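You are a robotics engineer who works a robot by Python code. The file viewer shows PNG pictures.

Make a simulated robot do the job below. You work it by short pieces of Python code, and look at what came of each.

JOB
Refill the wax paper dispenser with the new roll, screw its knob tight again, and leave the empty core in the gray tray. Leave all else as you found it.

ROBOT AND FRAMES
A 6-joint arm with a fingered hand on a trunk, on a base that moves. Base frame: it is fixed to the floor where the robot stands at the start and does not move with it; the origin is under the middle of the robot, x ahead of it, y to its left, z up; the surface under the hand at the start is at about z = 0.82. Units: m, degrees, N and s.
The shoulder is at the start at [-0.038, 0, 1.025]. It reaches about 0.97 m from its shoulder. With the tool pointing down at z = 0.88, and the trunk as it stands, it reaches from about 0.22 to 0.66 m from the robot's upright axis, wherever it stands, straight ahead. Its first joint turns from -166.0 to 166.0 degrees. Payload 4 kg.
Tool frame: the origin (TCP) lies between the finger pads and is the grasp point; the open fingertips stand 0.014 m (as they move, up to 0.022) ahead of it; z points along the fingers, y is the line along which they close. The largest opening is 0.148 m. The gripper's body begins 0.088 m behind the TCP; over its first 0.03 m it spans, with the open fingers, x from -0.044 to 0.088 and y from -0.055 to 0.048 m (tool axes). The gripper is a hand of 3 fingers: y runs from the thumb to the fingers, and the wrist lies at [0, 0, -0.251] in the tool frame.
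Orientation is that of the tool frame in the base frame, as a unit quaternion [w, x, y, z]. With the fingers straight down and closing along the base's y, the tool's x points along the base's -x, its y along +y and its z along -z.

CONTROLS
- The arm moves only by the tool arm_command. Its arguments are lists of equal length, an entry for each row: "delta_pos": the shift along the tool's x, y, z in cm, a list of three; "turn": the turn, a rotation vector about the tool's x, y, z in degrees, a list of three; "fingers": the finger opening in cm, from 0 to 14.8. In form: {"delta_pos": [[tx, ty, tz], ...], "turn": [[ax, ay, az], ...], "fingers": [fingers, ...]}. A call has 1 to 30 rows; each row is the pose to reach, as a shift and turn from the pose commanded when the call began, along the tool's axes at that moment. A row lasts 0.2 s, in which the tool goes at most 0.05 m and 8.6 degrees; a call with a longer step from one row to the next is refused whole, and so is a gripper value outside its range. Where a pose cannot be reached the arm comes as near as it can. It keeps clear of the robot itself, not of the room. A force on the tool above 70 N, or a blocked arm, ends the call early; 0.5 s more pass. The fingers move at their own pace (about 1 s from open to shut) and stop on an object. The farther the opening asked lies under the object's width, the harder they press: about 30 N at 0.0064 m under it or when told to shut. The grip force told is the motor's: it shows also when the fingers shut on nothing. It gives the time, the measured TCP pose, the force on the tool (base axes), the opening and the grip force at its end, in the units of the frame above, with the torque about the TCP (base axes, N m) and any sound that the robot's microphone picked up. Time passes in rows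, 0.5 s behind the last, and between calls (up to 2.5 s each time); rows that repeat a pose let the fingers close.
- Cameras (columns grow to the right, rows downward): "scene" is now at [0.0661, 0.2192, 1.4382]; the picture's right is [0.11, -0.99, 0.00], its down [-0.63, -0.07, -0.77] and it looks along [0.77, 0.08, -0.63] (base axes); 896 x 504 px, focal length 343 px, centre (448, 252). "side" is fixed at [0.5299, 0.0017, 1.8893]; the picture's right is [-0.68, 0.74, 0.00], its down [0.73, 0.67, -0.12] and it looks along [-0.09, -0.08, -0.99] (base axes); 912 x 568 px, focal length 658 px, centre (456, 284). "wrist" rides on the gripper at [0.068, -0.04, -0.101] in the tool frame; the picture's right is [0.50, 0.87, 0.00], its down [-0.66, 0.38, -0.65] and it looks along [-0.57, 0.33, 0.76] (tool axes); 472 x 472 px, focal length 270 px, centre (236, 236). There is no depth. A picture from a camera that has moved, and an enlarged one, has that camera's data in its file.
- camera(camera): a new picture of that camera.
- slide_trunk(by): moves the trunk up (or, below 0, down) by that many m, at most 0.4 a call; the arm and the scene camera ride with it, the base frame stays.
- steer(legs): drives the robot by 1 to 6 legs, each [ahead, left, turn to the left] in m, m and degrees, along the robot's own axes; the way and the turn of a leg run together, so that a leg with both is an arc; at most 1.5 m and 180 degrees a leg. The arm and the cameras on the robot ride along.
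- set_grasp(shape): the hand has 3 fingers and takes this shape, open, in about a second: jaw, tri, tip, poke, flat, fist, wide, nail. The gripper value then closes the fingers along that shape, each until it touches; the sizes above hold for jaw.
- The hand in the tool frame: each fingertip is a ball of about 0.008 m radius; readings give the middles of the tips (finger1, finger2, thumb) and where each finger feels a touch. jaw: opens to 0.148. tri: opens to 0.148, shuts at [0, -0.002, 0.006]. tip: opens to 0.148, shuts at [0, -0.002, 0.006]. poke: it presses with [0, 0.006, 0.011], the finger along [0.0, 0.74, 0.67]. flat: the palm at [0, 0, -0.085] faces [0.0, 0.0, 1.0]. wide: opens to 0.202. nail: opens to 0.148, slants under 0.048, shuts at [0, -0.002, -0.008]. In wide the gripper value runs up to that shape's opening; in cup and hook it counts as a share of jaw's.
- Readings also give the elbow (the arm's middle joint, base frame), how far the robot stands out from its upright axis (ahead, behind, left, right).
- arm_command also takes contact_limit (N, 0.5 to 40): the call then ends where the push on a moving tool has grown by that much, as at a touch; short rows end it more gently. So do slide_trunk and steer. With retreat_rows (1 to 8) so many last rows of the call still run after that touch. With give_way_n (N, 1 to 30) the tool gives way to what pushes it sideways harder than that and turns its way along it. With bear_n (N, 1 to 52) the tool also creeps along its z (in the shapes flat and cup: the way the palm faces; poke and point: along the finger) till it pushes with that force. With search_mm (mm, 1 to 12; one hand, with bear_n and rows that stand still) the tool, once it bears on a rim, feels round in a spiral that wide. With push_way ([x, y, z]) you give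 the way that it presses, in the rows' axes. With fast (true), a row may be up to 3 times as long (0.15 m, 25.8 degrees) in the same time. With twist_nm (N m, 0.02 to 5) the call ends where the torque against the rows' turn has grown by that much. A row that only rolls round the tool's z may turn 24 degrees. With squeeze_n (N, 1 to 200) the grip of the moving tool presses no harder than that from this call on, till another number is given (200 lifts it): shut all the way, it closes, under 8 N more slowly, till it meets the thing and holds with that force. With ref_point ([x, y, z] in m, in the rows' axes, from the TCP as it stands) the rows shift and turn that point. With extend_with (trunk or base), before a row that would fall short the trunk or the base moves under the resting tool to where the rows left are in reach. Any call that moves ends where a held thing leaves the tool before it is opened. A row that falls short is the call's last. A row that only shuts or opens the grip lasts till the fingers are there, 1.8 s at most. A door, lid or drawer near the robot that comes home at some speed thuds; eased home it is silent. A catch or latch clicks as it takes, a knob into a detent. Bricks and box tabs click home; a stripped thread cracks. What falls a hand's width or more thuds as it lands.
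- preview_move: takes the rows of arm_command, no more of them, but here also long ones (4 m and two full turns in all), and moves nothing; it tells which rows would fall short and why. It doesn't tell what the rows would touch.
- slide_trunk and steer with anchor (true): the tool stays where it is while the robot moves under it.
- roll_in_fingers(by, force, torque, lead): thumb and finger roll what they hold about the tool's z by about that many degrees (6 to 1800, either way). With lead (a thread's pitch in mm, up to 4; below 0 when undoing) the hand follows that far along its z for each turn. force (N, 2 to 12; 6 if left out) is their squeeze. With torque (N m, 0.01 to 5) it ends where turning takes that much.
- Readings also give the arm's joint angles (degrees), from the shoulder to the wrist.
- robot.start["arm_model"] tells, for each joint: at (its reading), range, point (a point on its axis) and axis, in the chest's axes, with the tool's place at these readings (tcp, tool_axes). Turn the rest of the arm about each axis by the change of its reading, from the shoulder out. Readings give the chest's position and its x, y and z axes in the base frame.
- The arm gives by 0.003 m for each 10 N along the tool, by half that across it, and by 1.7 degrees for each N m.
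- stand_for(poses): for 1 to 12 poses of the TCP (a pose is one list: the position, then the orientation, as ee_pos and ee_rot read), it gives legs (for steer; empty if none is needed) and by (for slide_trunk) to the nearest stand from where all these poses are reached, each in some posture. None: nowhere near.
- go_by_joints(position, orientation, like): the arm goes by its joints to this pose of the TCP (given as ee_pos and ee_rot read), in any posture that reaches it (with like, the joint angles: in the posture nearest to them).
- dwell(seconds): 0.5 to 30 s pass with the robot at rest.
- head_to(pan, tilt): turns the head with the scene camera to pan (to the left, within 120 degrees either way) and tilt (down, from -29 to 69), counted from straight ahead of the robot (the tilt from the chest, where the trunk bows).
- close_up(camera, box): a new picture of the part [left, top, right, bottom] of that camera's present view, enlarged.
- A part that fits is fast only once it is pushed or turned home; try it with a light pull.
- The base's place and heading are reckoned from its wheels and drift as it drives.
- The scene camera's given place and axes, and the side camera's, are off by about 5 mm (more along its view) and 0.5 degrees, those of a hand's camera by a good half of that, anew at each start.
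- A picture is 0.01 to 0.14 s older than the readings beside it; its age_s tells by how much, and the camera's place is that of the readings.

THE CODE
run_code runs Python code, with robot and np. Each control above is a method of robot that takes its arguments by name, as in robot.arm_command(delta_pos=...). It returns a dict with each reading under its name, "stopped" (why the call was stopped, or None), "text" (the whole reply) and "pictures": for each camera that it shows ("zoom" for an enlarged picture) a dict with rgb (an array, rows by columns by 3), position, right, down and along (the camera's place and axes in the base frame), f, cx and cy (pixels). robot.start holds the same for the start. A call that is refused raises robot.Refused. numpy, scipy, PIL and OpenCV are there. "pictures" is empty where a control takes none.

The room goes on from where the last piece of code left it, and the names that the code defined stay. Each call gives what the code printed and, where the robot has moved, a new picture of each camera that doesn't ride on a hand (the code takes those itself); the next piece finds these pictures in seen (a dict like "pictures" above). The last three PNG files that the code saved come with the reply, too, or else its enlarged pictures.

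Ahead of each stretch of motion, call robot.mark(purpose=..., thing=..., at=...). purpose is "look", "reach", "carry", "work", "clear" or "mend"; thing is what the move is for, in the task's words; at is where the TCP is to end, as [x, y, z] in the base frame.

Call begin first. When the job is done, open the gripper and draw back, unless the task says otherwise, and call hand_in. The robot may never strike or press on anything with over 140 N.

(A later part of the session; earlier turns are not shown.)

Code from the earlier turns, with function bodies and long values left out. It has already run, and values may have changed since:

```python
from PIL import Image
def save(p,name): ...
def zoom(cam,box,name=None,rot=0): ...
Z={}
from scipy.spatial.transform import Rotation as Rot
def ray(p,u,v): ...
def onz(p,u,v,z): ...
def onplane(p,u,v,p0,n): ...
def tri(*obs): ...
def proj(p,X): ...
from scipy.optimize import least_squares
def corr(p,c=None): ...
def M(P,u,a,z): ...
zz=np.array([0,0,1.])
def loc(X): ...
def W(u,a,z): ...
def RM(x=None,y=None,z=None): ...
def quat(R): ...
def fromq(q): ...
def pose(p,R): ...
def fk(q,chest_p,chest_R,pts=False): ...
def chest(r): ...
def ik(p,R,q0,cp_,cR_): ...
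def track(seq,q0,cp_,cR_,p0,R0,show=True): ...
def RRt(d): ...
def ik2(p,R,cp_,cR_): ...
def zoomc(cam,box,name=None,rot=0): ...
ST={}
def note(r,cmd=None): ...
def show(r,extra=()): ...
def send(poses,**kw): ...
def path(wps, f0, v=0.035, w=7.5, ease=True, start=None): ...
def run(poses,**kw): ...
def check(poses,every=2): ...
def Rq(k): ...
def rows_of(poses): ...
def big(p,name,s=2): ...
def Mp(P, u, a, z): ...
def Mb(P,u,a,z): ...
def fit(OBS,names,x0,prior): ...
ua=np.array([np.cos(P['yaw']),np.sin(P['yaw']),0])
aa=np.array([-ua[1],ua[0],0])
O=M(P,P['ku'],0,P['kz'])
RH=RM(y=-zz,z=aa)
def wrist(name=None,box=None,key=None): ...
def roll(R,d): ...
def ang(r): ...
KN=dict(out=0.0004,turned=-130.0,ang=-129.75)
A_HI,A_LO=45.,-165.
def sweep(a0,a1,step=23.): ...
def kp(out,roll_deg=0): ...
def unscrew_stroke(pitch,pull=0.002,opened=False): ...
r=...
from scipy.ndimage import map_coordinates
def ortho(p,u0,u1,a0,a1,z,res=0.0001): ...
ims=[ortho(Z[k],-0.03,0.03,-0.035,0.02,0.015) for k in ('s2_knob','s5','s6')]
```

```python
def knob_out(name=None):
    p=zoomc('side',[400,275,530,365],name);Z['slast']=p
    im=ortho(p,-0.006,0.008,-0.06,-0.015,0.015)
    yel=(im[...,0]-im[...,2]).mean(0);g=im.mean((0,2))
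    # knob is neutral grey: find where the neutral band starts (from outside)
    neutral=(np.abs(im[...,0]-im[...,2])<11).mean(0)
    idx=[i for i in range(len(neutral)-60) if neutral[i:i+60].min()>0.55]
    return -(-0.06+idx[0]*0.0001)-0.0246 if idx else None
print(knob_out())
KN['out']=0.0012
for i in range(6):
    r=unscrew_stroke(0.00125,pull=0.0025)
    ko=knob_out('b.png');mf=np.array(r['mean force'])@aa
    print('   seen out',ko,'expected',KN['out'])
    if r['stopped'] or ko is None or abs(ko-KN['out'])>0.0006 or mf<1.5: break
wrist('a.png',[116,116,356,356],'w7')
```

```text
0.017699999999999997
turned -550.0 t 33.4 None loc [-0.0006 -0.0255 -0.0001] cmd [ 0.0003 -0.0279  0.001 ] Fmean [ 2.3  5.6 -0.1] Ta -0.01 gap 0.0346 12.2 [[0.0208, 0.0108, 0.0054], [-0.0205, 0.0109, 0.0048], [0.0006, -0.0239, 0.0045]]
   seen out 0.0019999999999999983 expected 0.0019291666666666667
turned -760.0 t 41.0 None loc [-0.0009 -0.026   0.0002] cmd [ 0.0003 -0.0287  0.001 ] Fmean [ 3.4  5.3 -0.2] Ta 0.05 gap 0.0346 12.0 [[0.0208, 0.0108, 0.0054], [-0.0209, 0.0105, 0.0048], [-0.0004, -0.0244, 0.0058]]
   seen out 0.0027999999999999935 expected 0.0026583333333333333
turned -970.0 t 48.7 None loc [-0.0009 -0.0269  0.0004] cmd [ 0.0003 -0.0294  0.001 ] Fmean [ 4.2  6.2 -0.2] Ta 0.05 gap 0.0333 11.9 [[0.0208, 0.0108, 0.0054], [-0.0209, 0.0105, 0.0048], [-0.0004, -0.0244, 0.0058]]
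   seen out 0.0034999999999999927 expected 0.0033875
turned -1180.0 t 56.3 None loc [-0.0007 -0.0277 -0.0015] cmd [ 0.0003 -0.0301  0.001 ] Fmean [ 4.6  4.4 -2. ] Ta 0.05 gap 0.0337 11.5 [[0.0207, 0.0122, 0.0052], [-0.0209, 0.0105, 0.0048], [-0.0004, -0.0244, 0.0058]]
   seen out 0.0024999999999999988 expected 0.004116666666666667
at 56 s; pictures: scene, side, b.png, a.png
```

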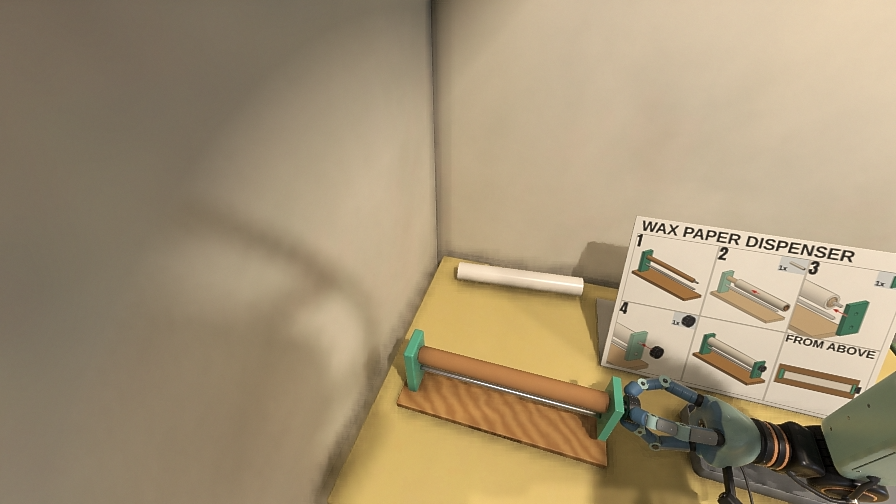

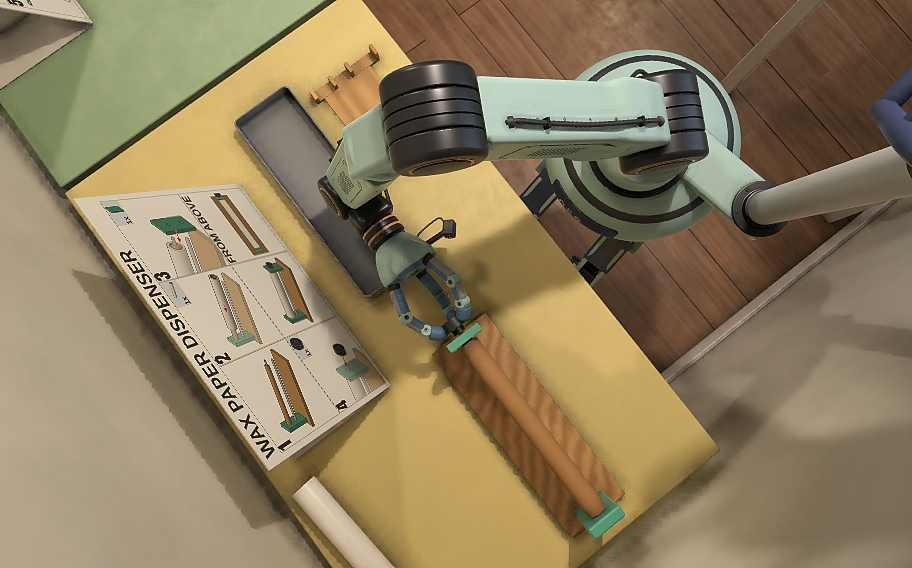

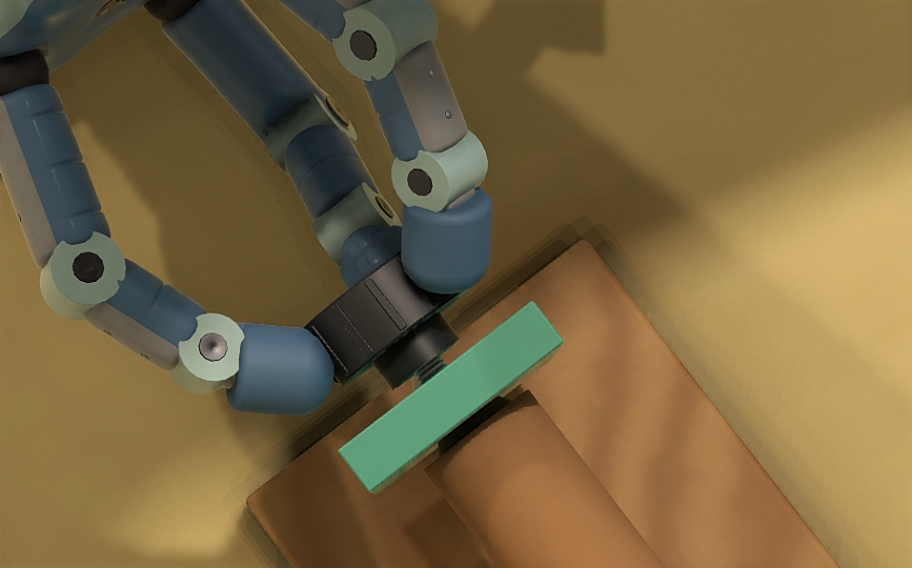

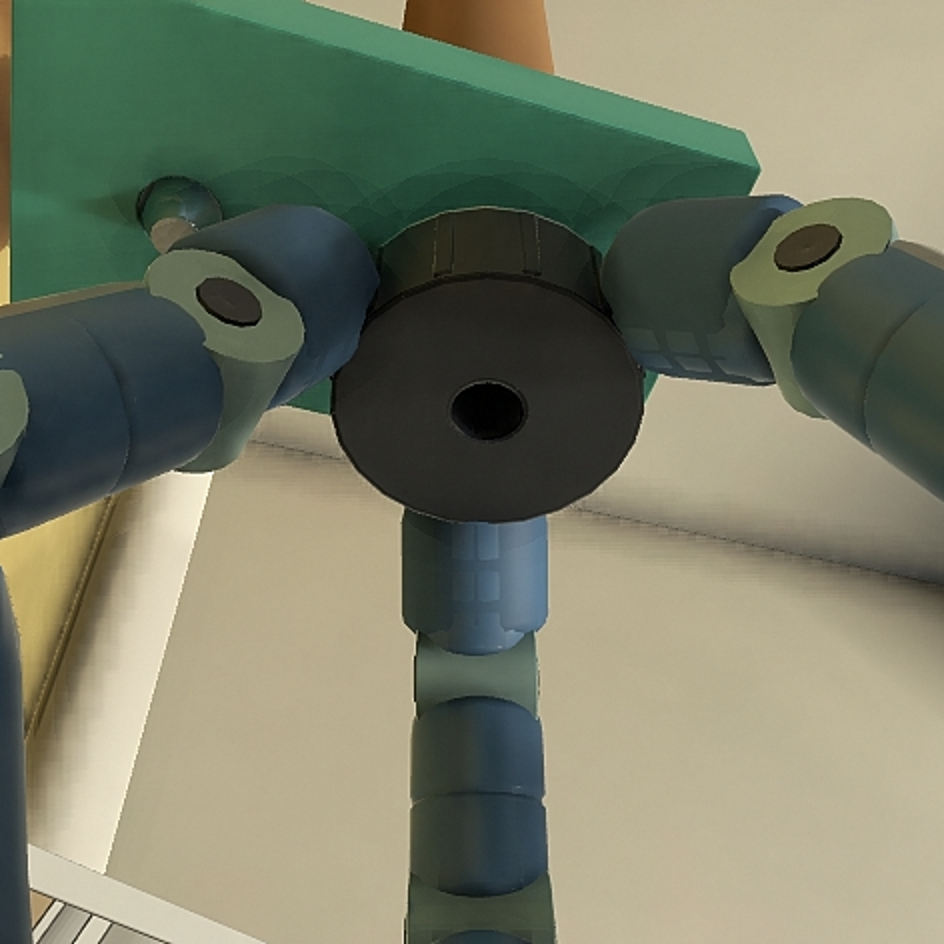

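```python
def knob_out(name=None,p=None):
    if p is None: p=zoomc('side',[400,275,530,365],name);Z['slast']=p
    im=ortho(p,0.0055,0.008,-0.03,0.002,0.006)
    rb=(im[...,0]-im[...,2]).mean(0)
    i=len(rb)-35
    while i>0 and rb[i]>16: i-=1
    return -(-0.03+i*0.0001),rb
ko,rb=knob_out(p=Z['slast']);print(ko,np.round(rb[220::4]))
a0=KN['ang'];p0=ST['p'].copy();p1=kp(KN['out'])
pl=[(p0,ST['R'],4.7)]+[(p0+(p1-p0)*k,roll(RH,a0+(A_HI-a0)*k),4.7) for k in sweep(a0,A_HI)]
r=send(pl);show(r);print('cmd',loc(ST['p']),ang(r));KN['ang']=A_HI
Image.fromarray(np.clip(ortho(Z['slast'],-0.03,0.03,-0.045,0.02,0.006)*1.6,0,255).astype(np.uint8)).save('a.png')
wrist('b.png',[116,116,356,356],'w8')
```

```text
0.004299999999999998 [  5.   5.   5.   5.   5.   5.   4.   4.   1.   6.  44.  66.  66.  63.  62.  60.  54.  18. -20. -27. -27. -27. -27. -27. -27.]
t 60.6 stopped None | loc [-0.0009 -0.0278  0.0019] F(u,a,z) [-0.3 -0.7 -0.3] T [-0.   -0.03  0.  ] gap 0.0484 grip 0.0
   tips [[0.0266, 0.0145, 0.0062], [-0.0268, 0.0159, 0.0054], [-0.0004, -0.0308, 0.0055]] q [38.6, 40.6, 0.0, 114.7, 64.5, 103.5, 56.5]
    {"joints allow a turn about the tool's z of": [110.0, -220.0]}
cmd [ 0.0003 -0.0276  0.001 ] [ 0.0587 -0.3367 44.9932]
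at 61 s; pictures: scene, side, a.png, b.png
```

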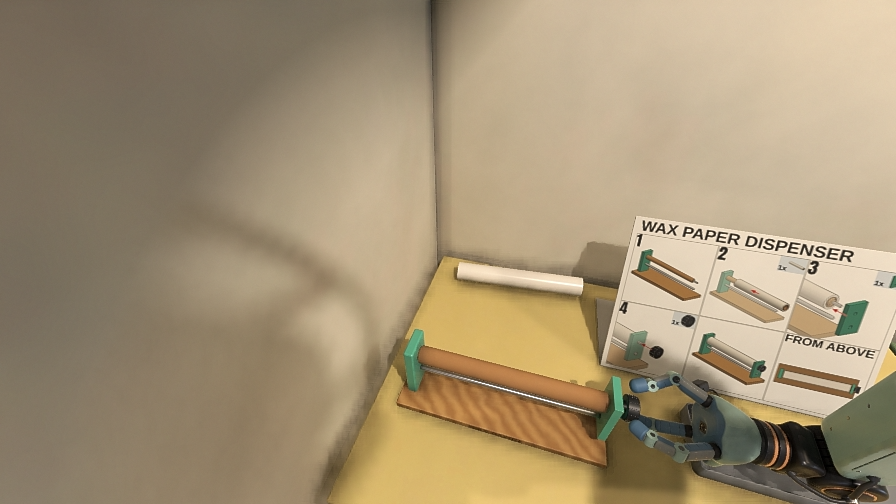

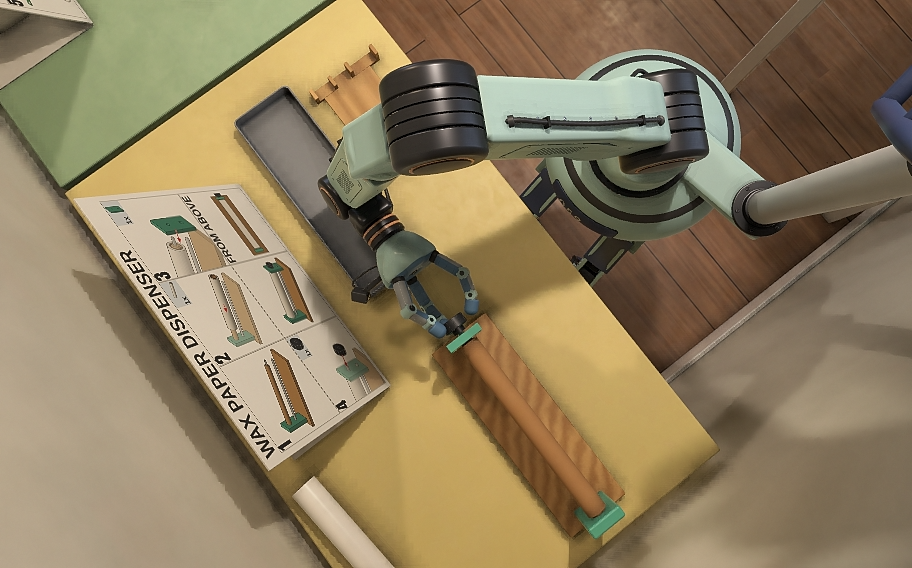

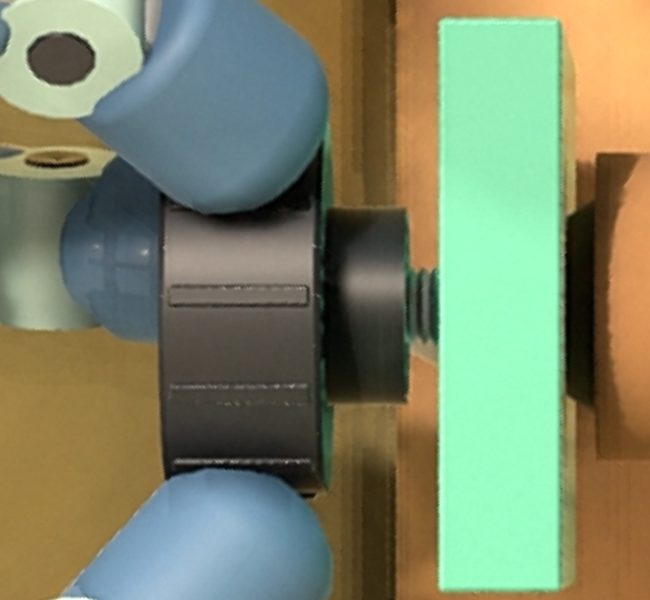

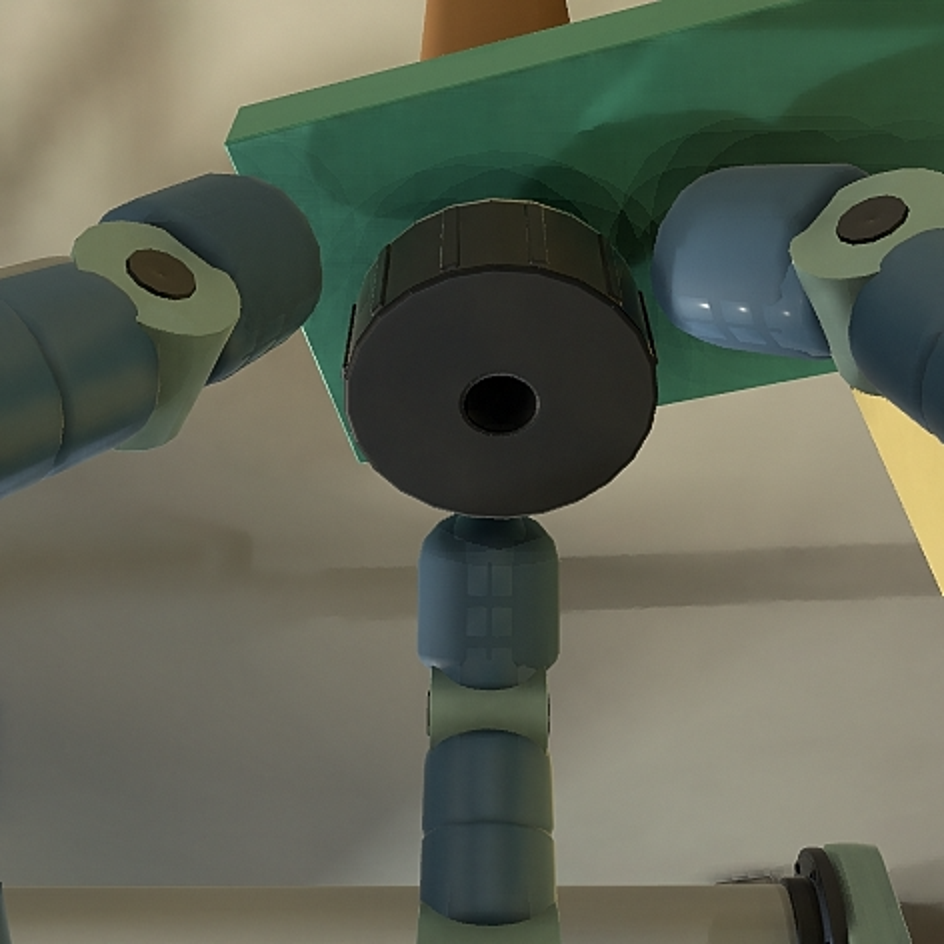

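```python
ST['p']=ST['p']-0.0008*ua+0.0012*zz
def unscrew_stroke(pitch,pull=0.002):
    a0=KN['ang'];pl=[];p0=ST['p'].copy();p1=kp(KN['out'])
    if a0!=A_HI:
        pl.append((p0,ST['R'],4.7))
        for k in sweep(a0,A_HI): pl.append((p0+(p1-p0)*k,roll(RH,a0+(A_HI-a0)*k),4.7))
    pl.append((p1,roll(RH,A_HI),2.8))
    d=pitch*(A_HI-A_LO)/360
    for k in sweep(A_HI,A_LO): pl.append((kp(KN['out']+d*k+pull*max(0,k-0.5)*2),roll(RH,A_HI+(A_LO-A_HI)*k),2.8))
    pl+=[pl[-1]]*2
    r=send(pl,squeeze_n=12)
    KN['out']+=d;KN['turned']+=A_LO-A_HI;KN['ang']=A_LO
    mf=np.array(r.get('mean force',r['ft_force']))
    print('turned',KN['turned'],'t',r['t'],r['stopped'],'loc',loc(r['ee_pos']),'cmd',loc(ST['p']),'Fmean',np.round([mf@ua,mf@aa,mf[2]],1),'Ta',round(float(np.dot(r['wrist_torque'],aa)),2),'gap',r['finger_gap'],r['grasp_force'],r.get('sound',''))
    lat=mf-aa*(mf@aa)
    ST['p']=ST['p']-np.clip(lat*0.00012,-0.0005,0.0005)
    return r
for i in range(6):
    r=unscrew_stroke(0.00125,pull=0.002)
    ko,_=knob_out('b.png');mf=np.array(r['mean force'])@aa
    print('   seen out',round(ko,4),'expected',round(KN['out'],4))
    if r['stopped'] or abs(ko-KN['out']-0.00015)>0.0005 or mf<1.5: break
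wrist('a.png',[116,116,356,356],'w7')
```

```text
turned -1390.0 t 63.5 None loc [ 0.0006 -0.0276 -0.0009] cmd [ 0.0003 -0.0303  0.001 ] Fmean [-1.   4.2 -0.1] Ta 0.03 gap 0.0347 11.6 
   seen out 0.0049 expected 0.0048
turned -1600.0 t 70.8 None loc [-0.0001 -0.0296 -0.0001] cmd [ 0.0003 -0.0311  0.001 ] Fmean [ 0.2 -0.2  0.3] Ta -0.01 gap 0.0344 8.1 
   seen out 0.0073 expected 0.0056
at 71 s; pictures: scene, side, b.png, a.png
```

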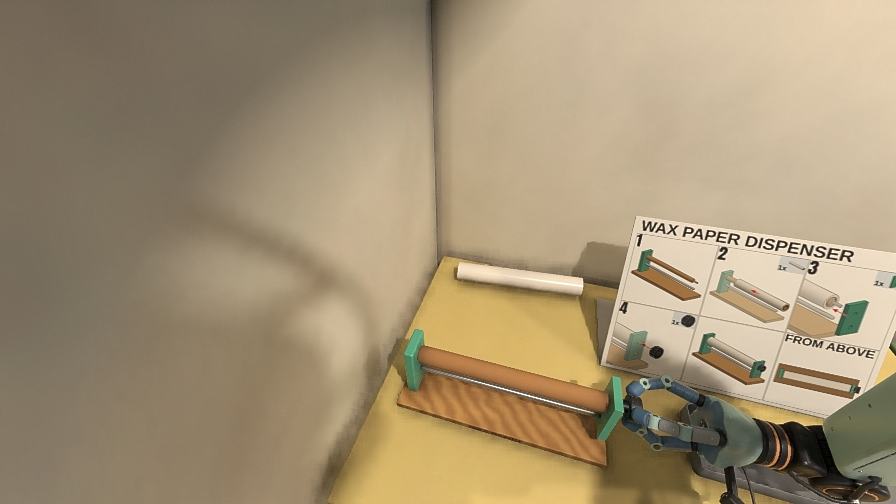

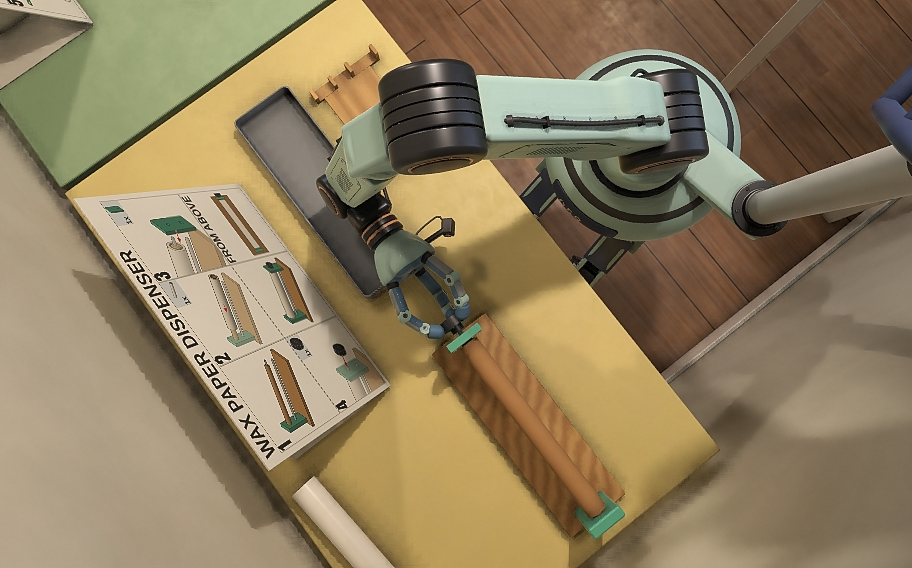

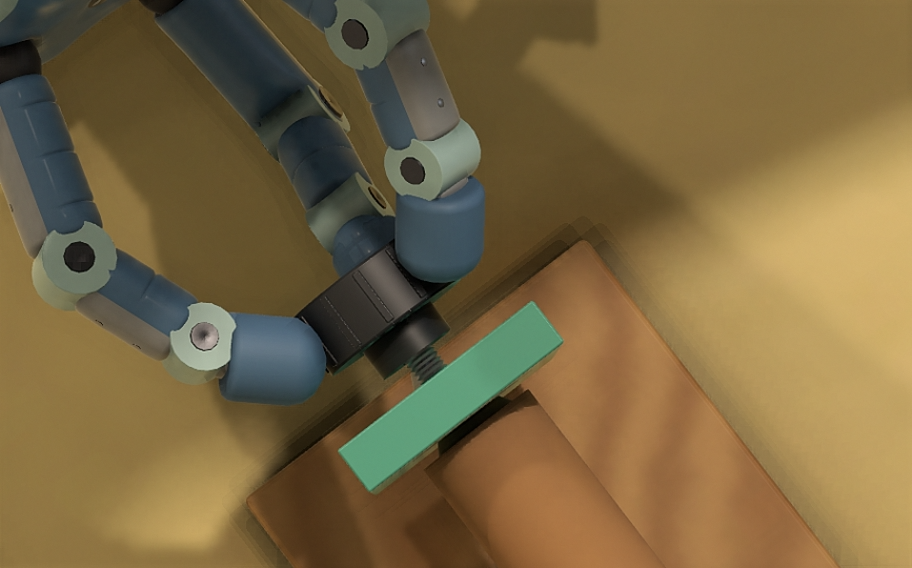

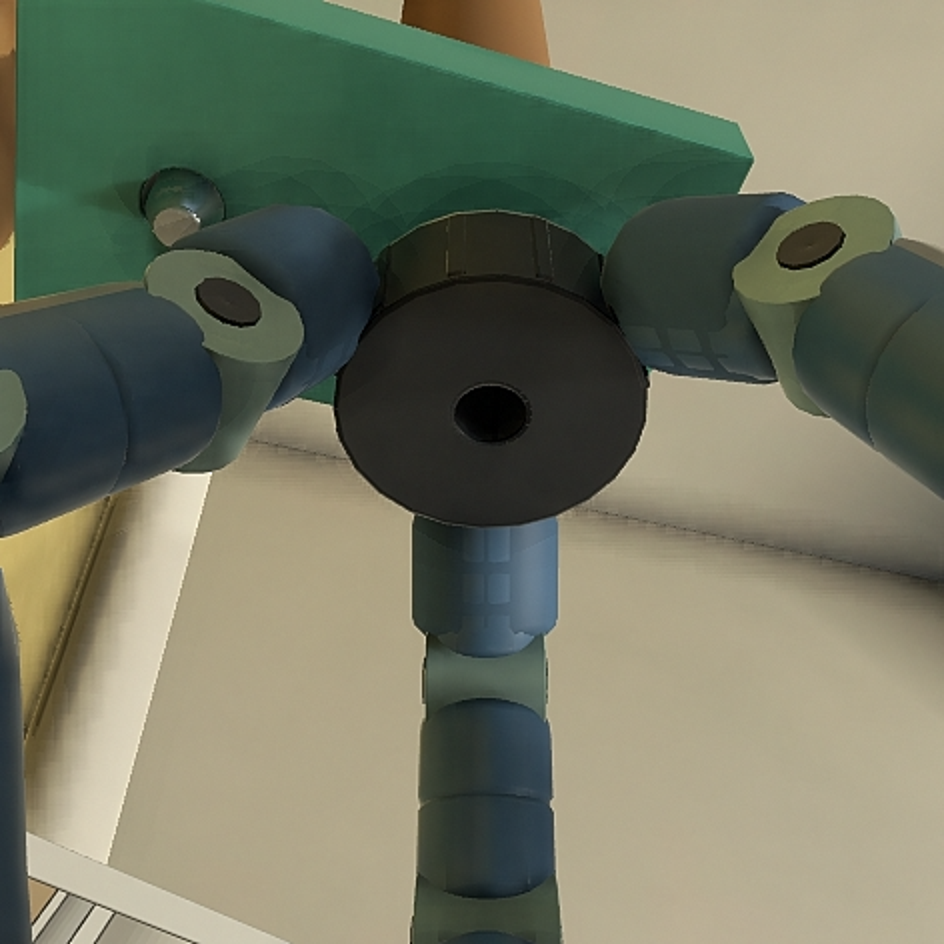

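```python
RC=RM(y=ua,z=-zz)
KS=np.array([-0.105,-0.20]);ZT=-0.1006
def blend(pitch_deg,roll_deg): return Rot.from_rotvec(-ua*np.radians(pitch_deg))*roll(RH,roll_deg)
p_now=loc(ST['p'])
wps=[(W(p_now[0],-0.058,p_now[2]),blend(0,-165),2.8),(W(-0.03,-0.10,0.0),blend(25,-145),2.8),(W(-0.09,-0.185,-0.02),blend(72,-104),2.8),(W(*KS,-0.066),blend(90,-90),2.8)]
pl=path(wps,2.8,v=0.03);print(len(pl));check(pl)
print(robot.preview_move(**rows_of(pl))['text'])
```

```text
18
0 [ 0.    -0.047  0.001] wrist [ 0.    -0.298  0.001] [  41.   41.  113.   63.  105. -153.] 0.0 2.8
2 [-0.007 -0.078  0.001] wrist [-0.011 -0.326  0.043] [  45.   37.  113.   59.   99. -142.] 0.0 2.8
4 [-0.025 -0.094  0.   ] wrist [-0.027 -0.328  0.091] [  47.   29.  116.   53.   91. -131.] 0.0 2.8
6 [-0.04  -0.114 -0.001] wrist [-0.05  -0.326  0.134] [  50.   22.  120.   49.   83. -120.] 0.0 2.8
8 [-0.055 -0.137 -0.004] wrist [-0.074 -0.318  0.17 ] [  51.   16.  124.   46.   74. -109.] 0.0 2.8
10 [-0.071 -0.16  -0.009] wrist [-0.088 -0.301  0.198] [ 52.  10. 127.  40.  66. -96.] 0.0 2.8
12 [-0.084 -0.178 -0.016] wrist [-0.092 -0.277  0.215] [ 49.   5. 129.  33.  57. -80.] 0.0 2.8
14 [-0.096 -0.191 -0.03 ] wrist [-0.098 -0.242  0.215] [ 45.   2. 133.  25.  46. -62.] 0.0 2.8
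16 [-0.104 -0.199 -0.06 ] wrist [-0.105 -0.207  0.19 ] [ 40.   2. 139.  16.  33. -44.] 0.0 2.8
17 [-0.105 -0.2   -0.066] wrist [-0.105 -0.2    0.185] [ 39.   2. 139.  13.  31. -39.] 0.0 2.8
every row is in reach
fingertips at the last pose, as now bent (base frame): [[0.372, -0.182, 0.848], [0.365, -0.222, 0.848], [0.333, -0.196, 0.848]]
at 71 s; pictures: scene, side
```

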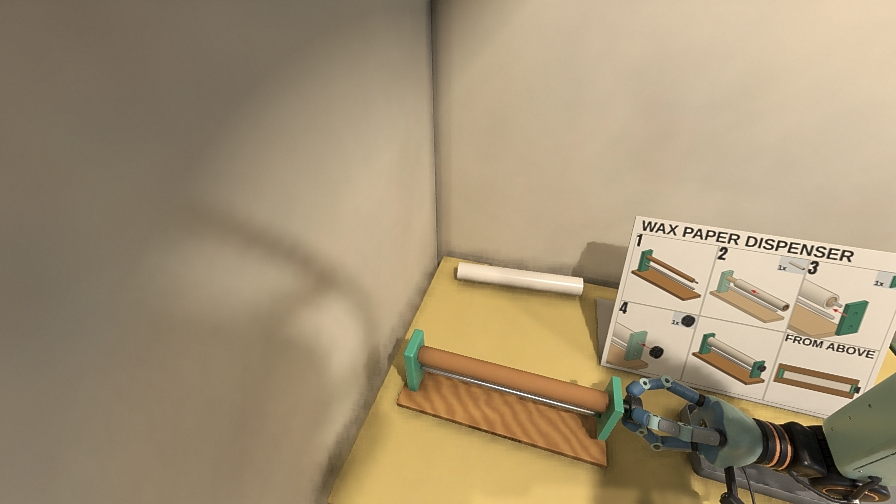

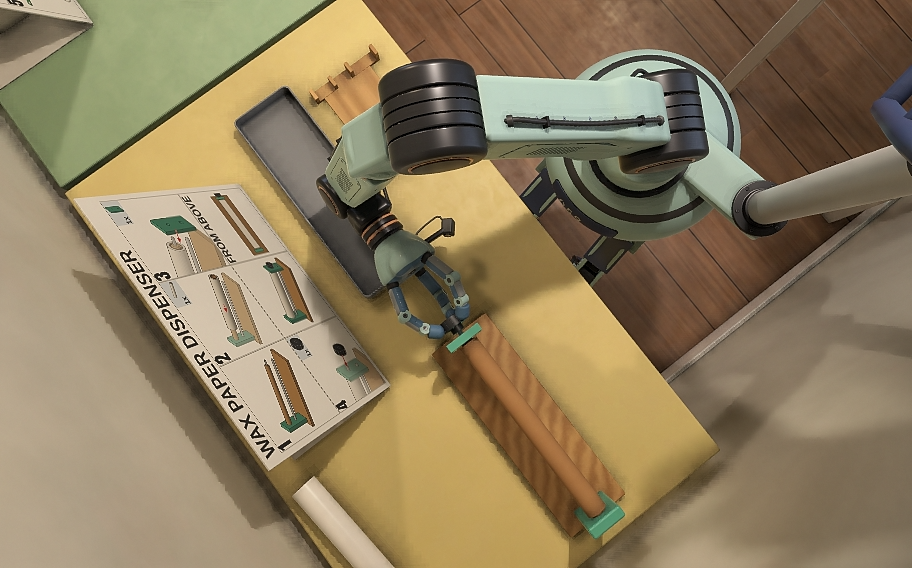

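```python
robot.mark(purpose='carry',thing='knob',at=[float(v) for v in W(*KS,ZT+0.0223)])
pre=[(W(p_now[0],-0.036,p_now[2]),blend(0,-165),2.8),(W(p_now[0],-0.046,p_now[2]),blend(0,-165),2.8)]
pl=pre+path(wps,2.8,v=0.03,start=pre[-1][:2])
r=run(pl);show(r)
if not r['stopped']:
    pl=[(W(*KS,z),blend(90,-90),2.8) for z in (-0.070,-0.073,-0.075,-0.077,-0.0785,-0.080,-0.0815,-0.083)]
    r=send(pl,contact_limit=2.5);show(r)
wrist('a.png',[116,116,356,356],'w9')
```

```text
t 75.3 stopped None | loc [-0.1054 -0.1996 -0.0689] F(u,a,z) [-0.2  0.3  0. ] T [ 0.05  0.01 -0.01] gap 0.0346 grip 8.5
   tips [[0.0207, 0.013, 0.005], [-0.0211, 0.0121, 0.0045], [0.0004, -0.0231, 0.0047]] q [38.7, 2.4, 0.0, 139.6, 13.9, 30.1, -40.0]
    {'touch': [[0.0169, 0.0096, 0.0051], [-0.0161, 0.0091, 0.0049], [0.0001, -0.0179, 0.0054]], "joints allow a turn about the tool's z of": [210.0, -130.0]}
t 76.9 stopped stopped in row 6: the force on the tool changed by as much as was asked; the commanded pose now lies on the row's line, as far along as the tool got | loc [-0.1049 -0.201  -0.0778] F(u,a,z) [ 0.6 -0.3  1.4] T [-0.01 -0.03  0.  ] gap 0.0347 grip 10.2
   tips [[0.0209, 0.0123, 0.0051], [-0.0202, 0.0118, 0.0053], [0.0004, -0.0231, 0.0047]] q [38.6, 3.8, 0.0, 139.9, 14.7, 28.4, -40.7]
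    {'touch': [[0.016, 0.0098, 0.0048], [-0.0162, 0.0097, 0.0044], [-0.0006, -0.0182, 0.0048]], "joints allow a turn about the tool's z of": [210.0, -130.0], 'stopped in row 6': "the force on the tool changed by as much as was asked; the commanded pose now lies on the row's line, as far along as the tool got"}
at 77 s; pictures: scene, side, a.png
```

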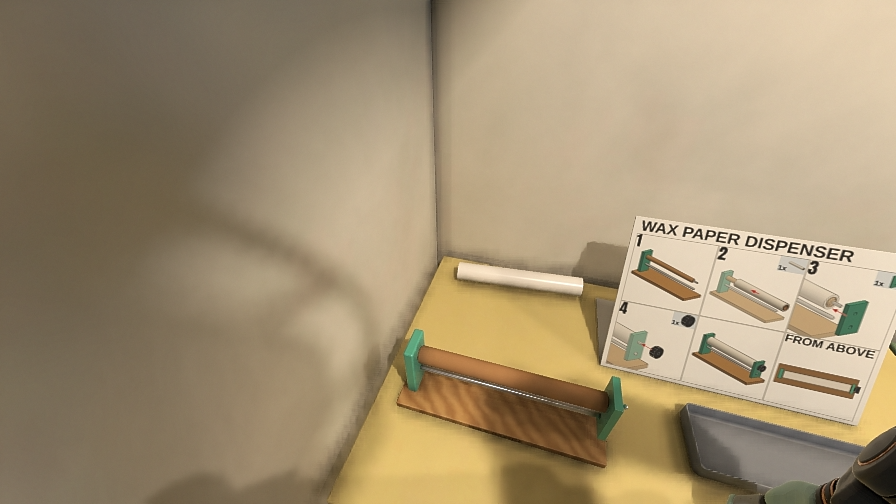

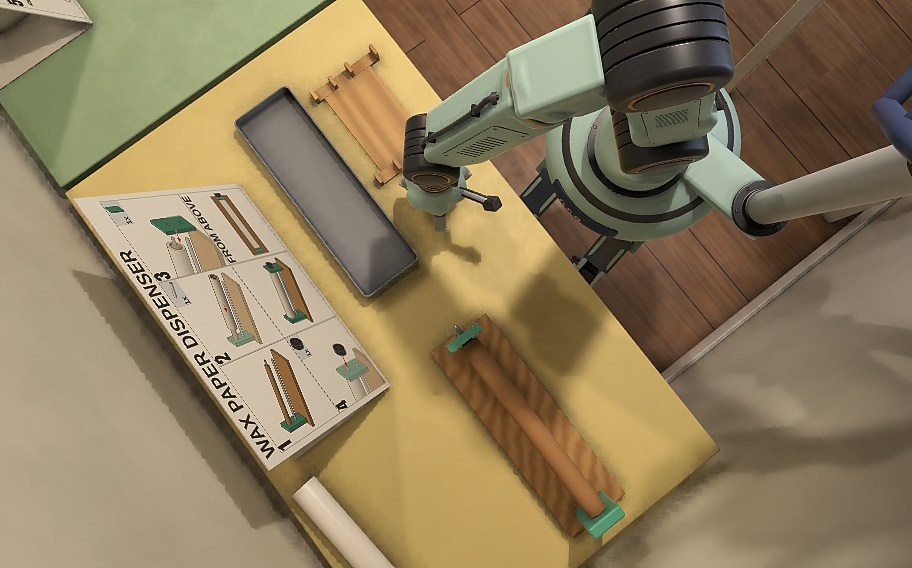

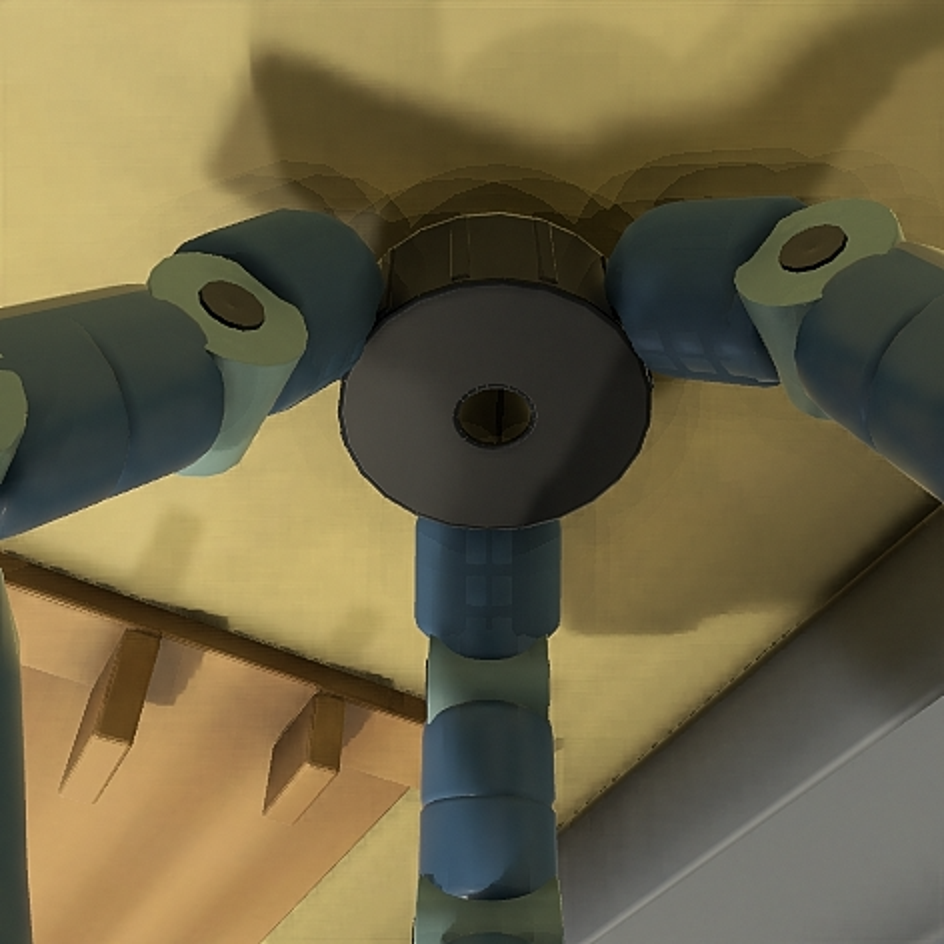

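```python
KSET=dict(p=np.array(ST['r']['ee_pos']),R=fromq(ST['r']['ee_rot']))
Z['s10']=zoomc('side',[400,275,530,365]);Z['c10']=zoomc('scene',[560,360,700,460],'c.png')
Image.fromarray(np.clip(ortho(Z['s10'],-0.03,0.03,-0.045,0.04,0.0)*1.6,0,255).astype(np.uint8)).save('b.png')
ST['R']=blend(90,-90)
l=loc(ST['p'])
robot.mark(purpose='clear',thing='knob',at=[float(v) for v in W(l[0],l[1],-0.045)])
pre=[(ST['p'].copy(),ST['R'],5.2),(W(l[0],l[1],-0.068),ST['R'],5.2),(W(l[0],l[1],-0.05),ST['R'],5.4)]
PG=W(0.0005,-0.0015,-0.004)
wps=[(W(-0.085,-0.175,-0.015),blend(70,-72),6.2),(W(-0.025,-0.095,0.0),blend(20,-20),7.8),(W(0.0005,-0.05,-0.004),RH,8.2),(PG,RH,8.2)]
pl=path(wps,5.4,v=0.03,start=pre[-1][:2]);check(pre+pl,3)
r=send(pre[:1]+pre[:1]+pre[1:]);show(r)
robot.mark(purpose='reach',thing='end plate of the dispenser',at=[float(v) for v in PG])
r=run(pl);show(r);print(ang(r))
wrist('a.png',[86,86,386,386],'w11')
```

```text
0 [-0.105 -0.201 -0.078] wrist [-0.105 -0.201  0.173] [ 38.   4. 140.  14.  28. -40.] 0.0 5.2
3 [-0.102 -0.197 -0.043] wrist [-0.1   -0.21   0.207] [ 40.   0. 137.  15.  38. -39.] 0.0 5.5
6 [-0.085 -0.175 -0.015] wrist [-0.085 -0.26   0.221] [ 47.   4. 129.  29.  55. -39.] 0.0 6.2
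9 [-0.067 -0.152 -0.007] wrist [-0.045 -0.296  0.197] [ 47.  13. 121.  33.  71. -26.] 0.0 6.7
12 [-0.048 -0.128 -0.002] wrist [-0.024 -0.323  0.154] [ 48.  22. 116.  41.  83. -15.] 0.0 7.2
15 [-0.029 -0.101 -0.   ] wrist [-0.023 -0.332  0.097] [ 47.  29. 115.  51.  91.  -5.] 0.0 7.7
18 [-0.005 -0.07  -0.003] wrist [-0.001 -0.319  0.029] [ 43.  39. 112.  59. 101.   7.] 0.0 8.1
21 [ 0.001 -0.01  -0.004] wrist [ 0.001 -0.261 -0.004] [ 36.  41. 116.  67. 102.  11.] 0.0 8.2
22 [ 0.    -0.002 -0.004] wrist [ 0.001 -0.253 -0.004] [ 35.  40. 117.  67. 101.  11.] 0.0 8.2
t 78.8 stopped None | loc [-0.1045 -0.1988 -0.0497] F(u,a,z) [-0.1 -0.1 -0.5] T [-0.02 -0.01  0.  ] gap 0.0556 grip 0.0
   tips [[0.0298, 0.0163, 0.006], [-0.0296, 0.0175, 0.0051], [0.0, -0.0351, 0.0051]] q [39.1, -0.4, 0.0, 138.7, 12.6, 33.8, -38.9]
    {"joints allow a turn about the tool's z of": [210.0, -130.0]}
t 83.2 stopped None | loc [-0.0018 -0.0009 -0.0028] F(u,a,z) [ 0.2  1.2 -0.1] T [-0.01 -0.04  0.03] gap 0.0814 grip 0.0
   tips [[0.042, 0.0245, 0.0056], [-0.042, 0.0233, 0.0069], [-0.0002, -0.0489, 0.0061]] q [35.5, 39.9, 0.0, 117.0, 67.1, 101.4, 10.3]
    {"joints allow a turn about the tool's z of": [160.0, -180.0]}
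[-0.0585 -0.1494 -0.2494]
at 83 s; pictures: scene, side, c.png, b.png, a.png
```

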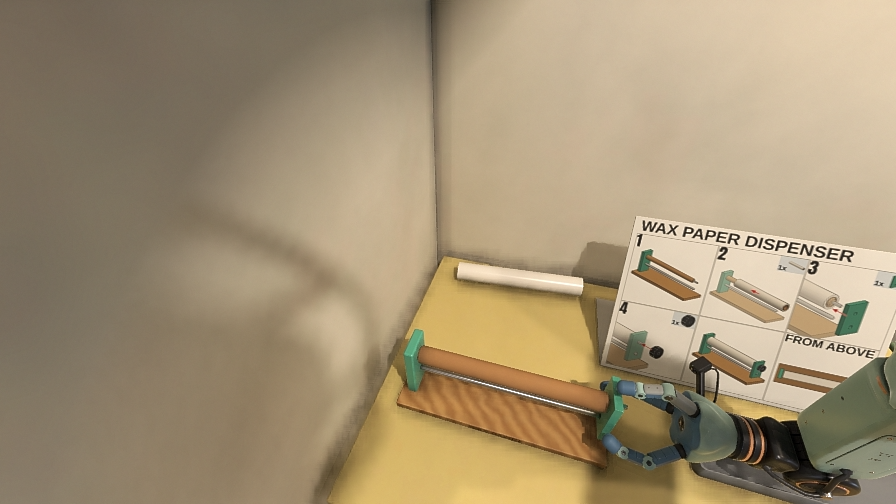

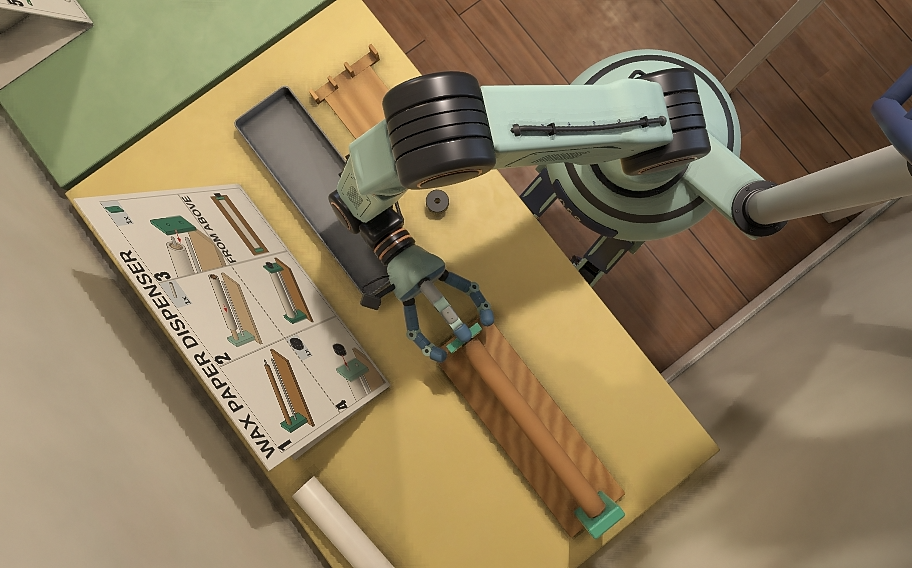

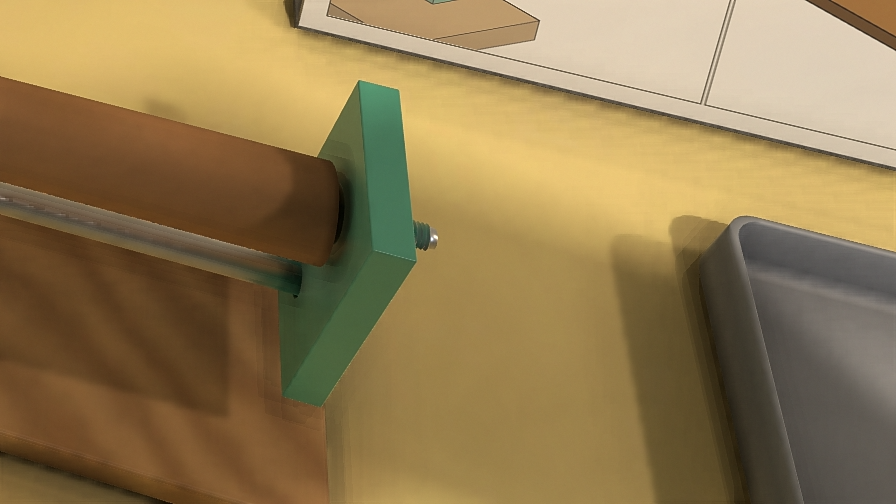

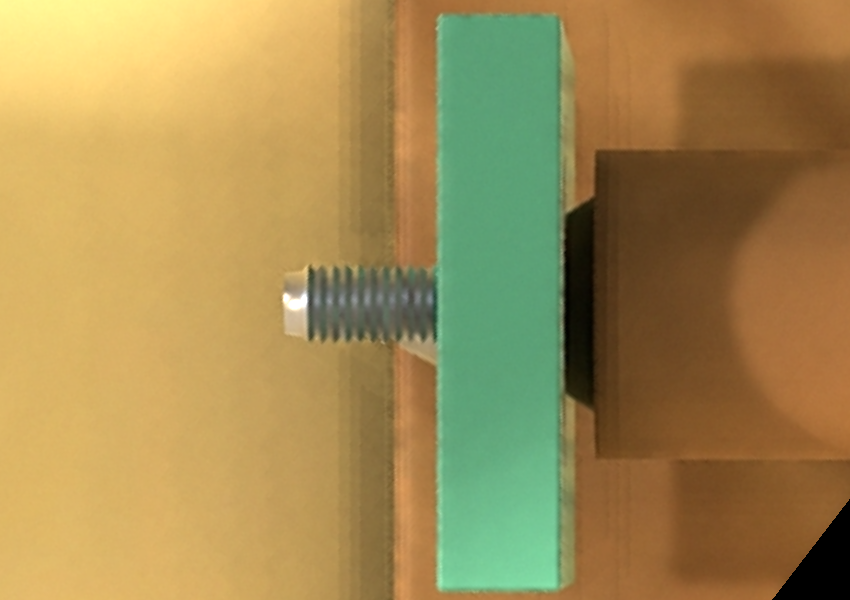

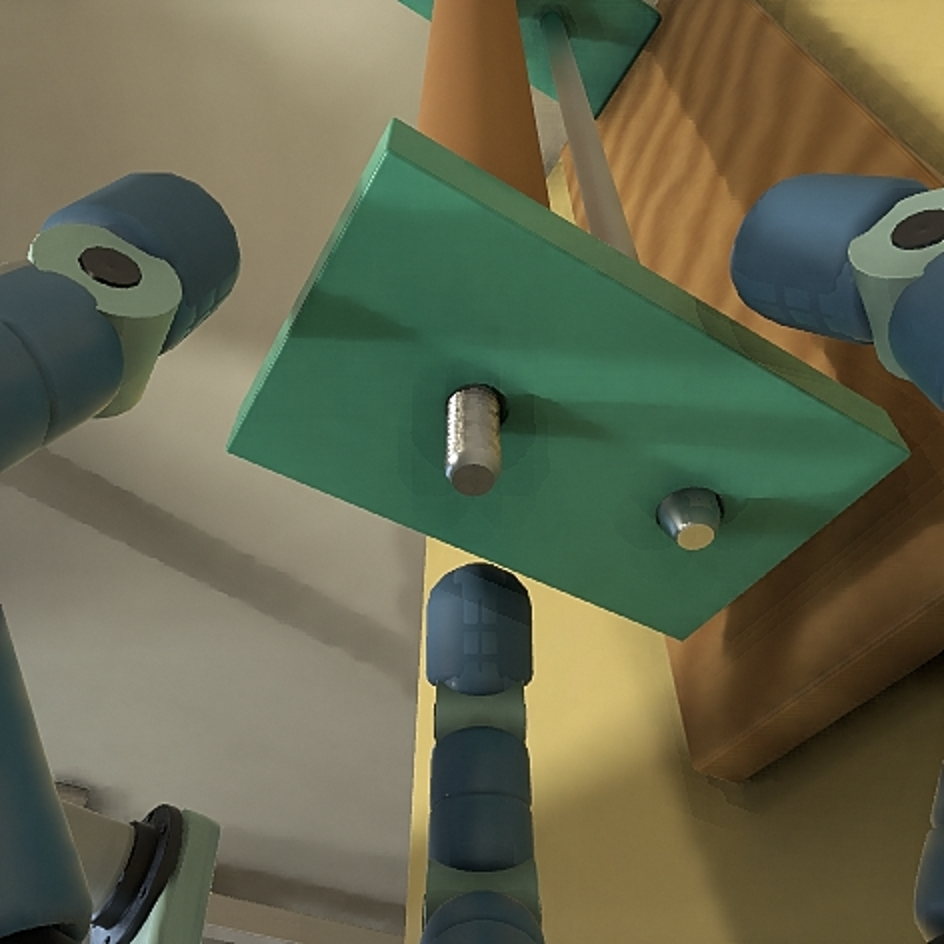

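```python
def camR(p):
    R=np.array([p['right'],p['down'],p['along']],float).T;U,_,Vt=np.linalg.svd(R);return U@Vt
R0t=fromq(robot.start['ee_rot']).as_matrix()
CT_R=R0t.T@camR(Z['w0_knob']);CT_p=np.array([0.068,-0.040,-0.101])
def tool_from_cam(p):
    R=camR(p)@CT_R.T; return np.array(p['position'])-R@CT_p,Rot.from_matrix(R)
for k in ['w0_knob','w1_knob','w2','w3','w4','w5','w6','w8','w7','w9','w11']:
    t,R=tool_from_cam(Z[k]);print(k,t,loc(t),np.degrees((RH.inv()*R).as_rotvec()))
def incam(p):  # the picture as seen in the tool frame
    q=dict(p);q['position']=CT_p;q['right'],q['down'],q['along']=CT_R.T;return corr(q)
PW,PT,PTOP,PBOT=0.0556,0.0115,0.0289,-0.0642
# plate frame: x=u, y=down, z=a ; origin on the spindle axis at the outer face
PC=dict(TNo=(-PW/2,-PTOP,0),TFo=(PW/2,-PTOP,0),TFi=(PW/2,-PTOP,PT),BFo=(PW/2,-PBOT,0),BNo=(-PW/2,-PBOT,0),BFi=(PW/2,-PBOT,PT),TNi=(-PW/2,-PTOP,PT),BNi=(-PW/2,-PBOT,PT))
def plate_in_hand(p,obs,s=2):
    q=incam(p)
    def res(x): return np.concatenate([proj(q,x[:3]+Rot.from_rotvec(x[3:]).apply(PC[k]))-np.array(v)/s for k,v in obs.items()])
    so=least_squares(res,np.zeros(6),x_scale=0.001)
    print('plate in hand',so.x[:3],np.degrees(so.x[3:]),'res',np.round(so.fun,1));return so.x
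x11=plate_in_hand(Z['w11'],dict(TNo=(227,452),TFo=(388,151),TFi=(394,118),BFo=(911,452),BNo=(683,641),BFi=(886,408)))
```

```text
w0_knob [0.3877 0.0193 1.0597] [-0.1144  0.0216  0.1391] [-11.1389 121.8033 121.8033]
w1_knob [0.5298 0.0048 1.0582] [0.028  0.0331 0.1376] [-11.2988 121.8559 121.6961]
w2 [ 0.4824 -0.1056  0.9203] [ 0.0014 -0.084  -0.0003] [ 0.1843  0.0603 -0.0131]
w3 [ 0.4913 -0.0446  0.9207] [-0.0009 -0.0225  0.0002] [-0.0853  0.0581 -0.1702]
w4 [ 0.4903 -0.0448  0.9214] [-0.0018 -0.0228  0.0008] [  0.0499  -0.1082 -29.7186]
w5 [ 0.4917 -0.0453  0.9233] [-0.0004 -0.0231  0.0027] [  -0.2097    0.0289 -129.7565]
w6 [ 0.4923 -0.0476  0.9204] [ 0.0006 -0.0252 -0.0002] [   0.4326   -0.3196 -165.3802]
w8 [ 0.4903 -0.0486  0.922 ] [-0.0012 -0.0266  0.0014] [ 0.0498 -0.2686 44.9685]
w7 [ 0.4906 -0.052   0.9207] [-0.0002 -0.0299  0.0002] [   0.3207   -0.1929 -165.1361]
w9 [ 0.3579 -0.1998  0.8431] [-0.1039 -0.1993 -0.0774] [-69.2494 -69.2887 -69.7145]
w11 [ 0.496  -0.0246  0.918 ] [ 0.0001 -0.002  -0.0026] [-0.0279 -0.2447 -0.2273]
plate in hand [-0.001  -0.0031  0.0023] [-0.0008  0.3282  0.9628] res [ 0.3  0.3 -0.2 -0.3  0.1  0.   0.4  0.1 -0.  -0.3 -0.4  0.3]
at 83 s; pictures: none, as the robot has not moved
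```

```python
for k,uv in [('w9',(495,415)),('w7',(493,413)),('w3',(493,419)),('w4',(493,425)),('w6',(487,408))]:
    print(k,onplane(incam(Z[k]),uv[0]/2,uv[1]/2,[0,0,-0.0023],np.array([0,0,1.])))
PG=W(0.0,-0.0012,-0.0048);RPG=roll(RH,0.7)
r=send([(PG,RPG,7.4),(PG,RPG,5.4),(PG,RPG,5.4),(PG,RPG,5.4)],squeeze_n=14);show(r);print(ang(r))
wrist('a.png',[86,86,386,386],'w12')
Z['s12']=zoomc('side',[400,290,530,380],'b.png')
```

```text
w9 [-0.0001 -0.0009 -0.0023]
w7 [ 0.0001 -0.0012 -0.0023]
w3 [-0.0007 -0.0008 -0.0023]
w4 [-0.0015 -0.0003 -0.0023]
w6 [ 0.0004 -0.0022 -0.0023]
t 84.6 stopped None | loc [-0.0014 -0.0002 -0.001 ] F(u,a,z) [0.6 0.1 7.1] T [ 0.01  0.   -0.08] gap 0.0574 grip 13.5
   tips [[0.0297, 0.0135, 0.0032], [-0.0298, 0.0145, 0.0043], [-0.0003, -0.0361, 0.0053]] q [35.4, 40.0, 0.0, 116.9, 67.3, 101.8, 10.9]
    {'mean force': [0.27, -0.15, 4.72], 'touch': [[0.0285, 0.0138, 0.004], [-0.0285, 0.0143, 0.0036], [-0.0007, -0.0309, 0.0053]], "joints allow a turn about the tool's z of": [160.0, -180.0]}
[ 0.3738 -0.2301  0.3596]
at 85 s; pictures: scene, side, a.png, b.png
```

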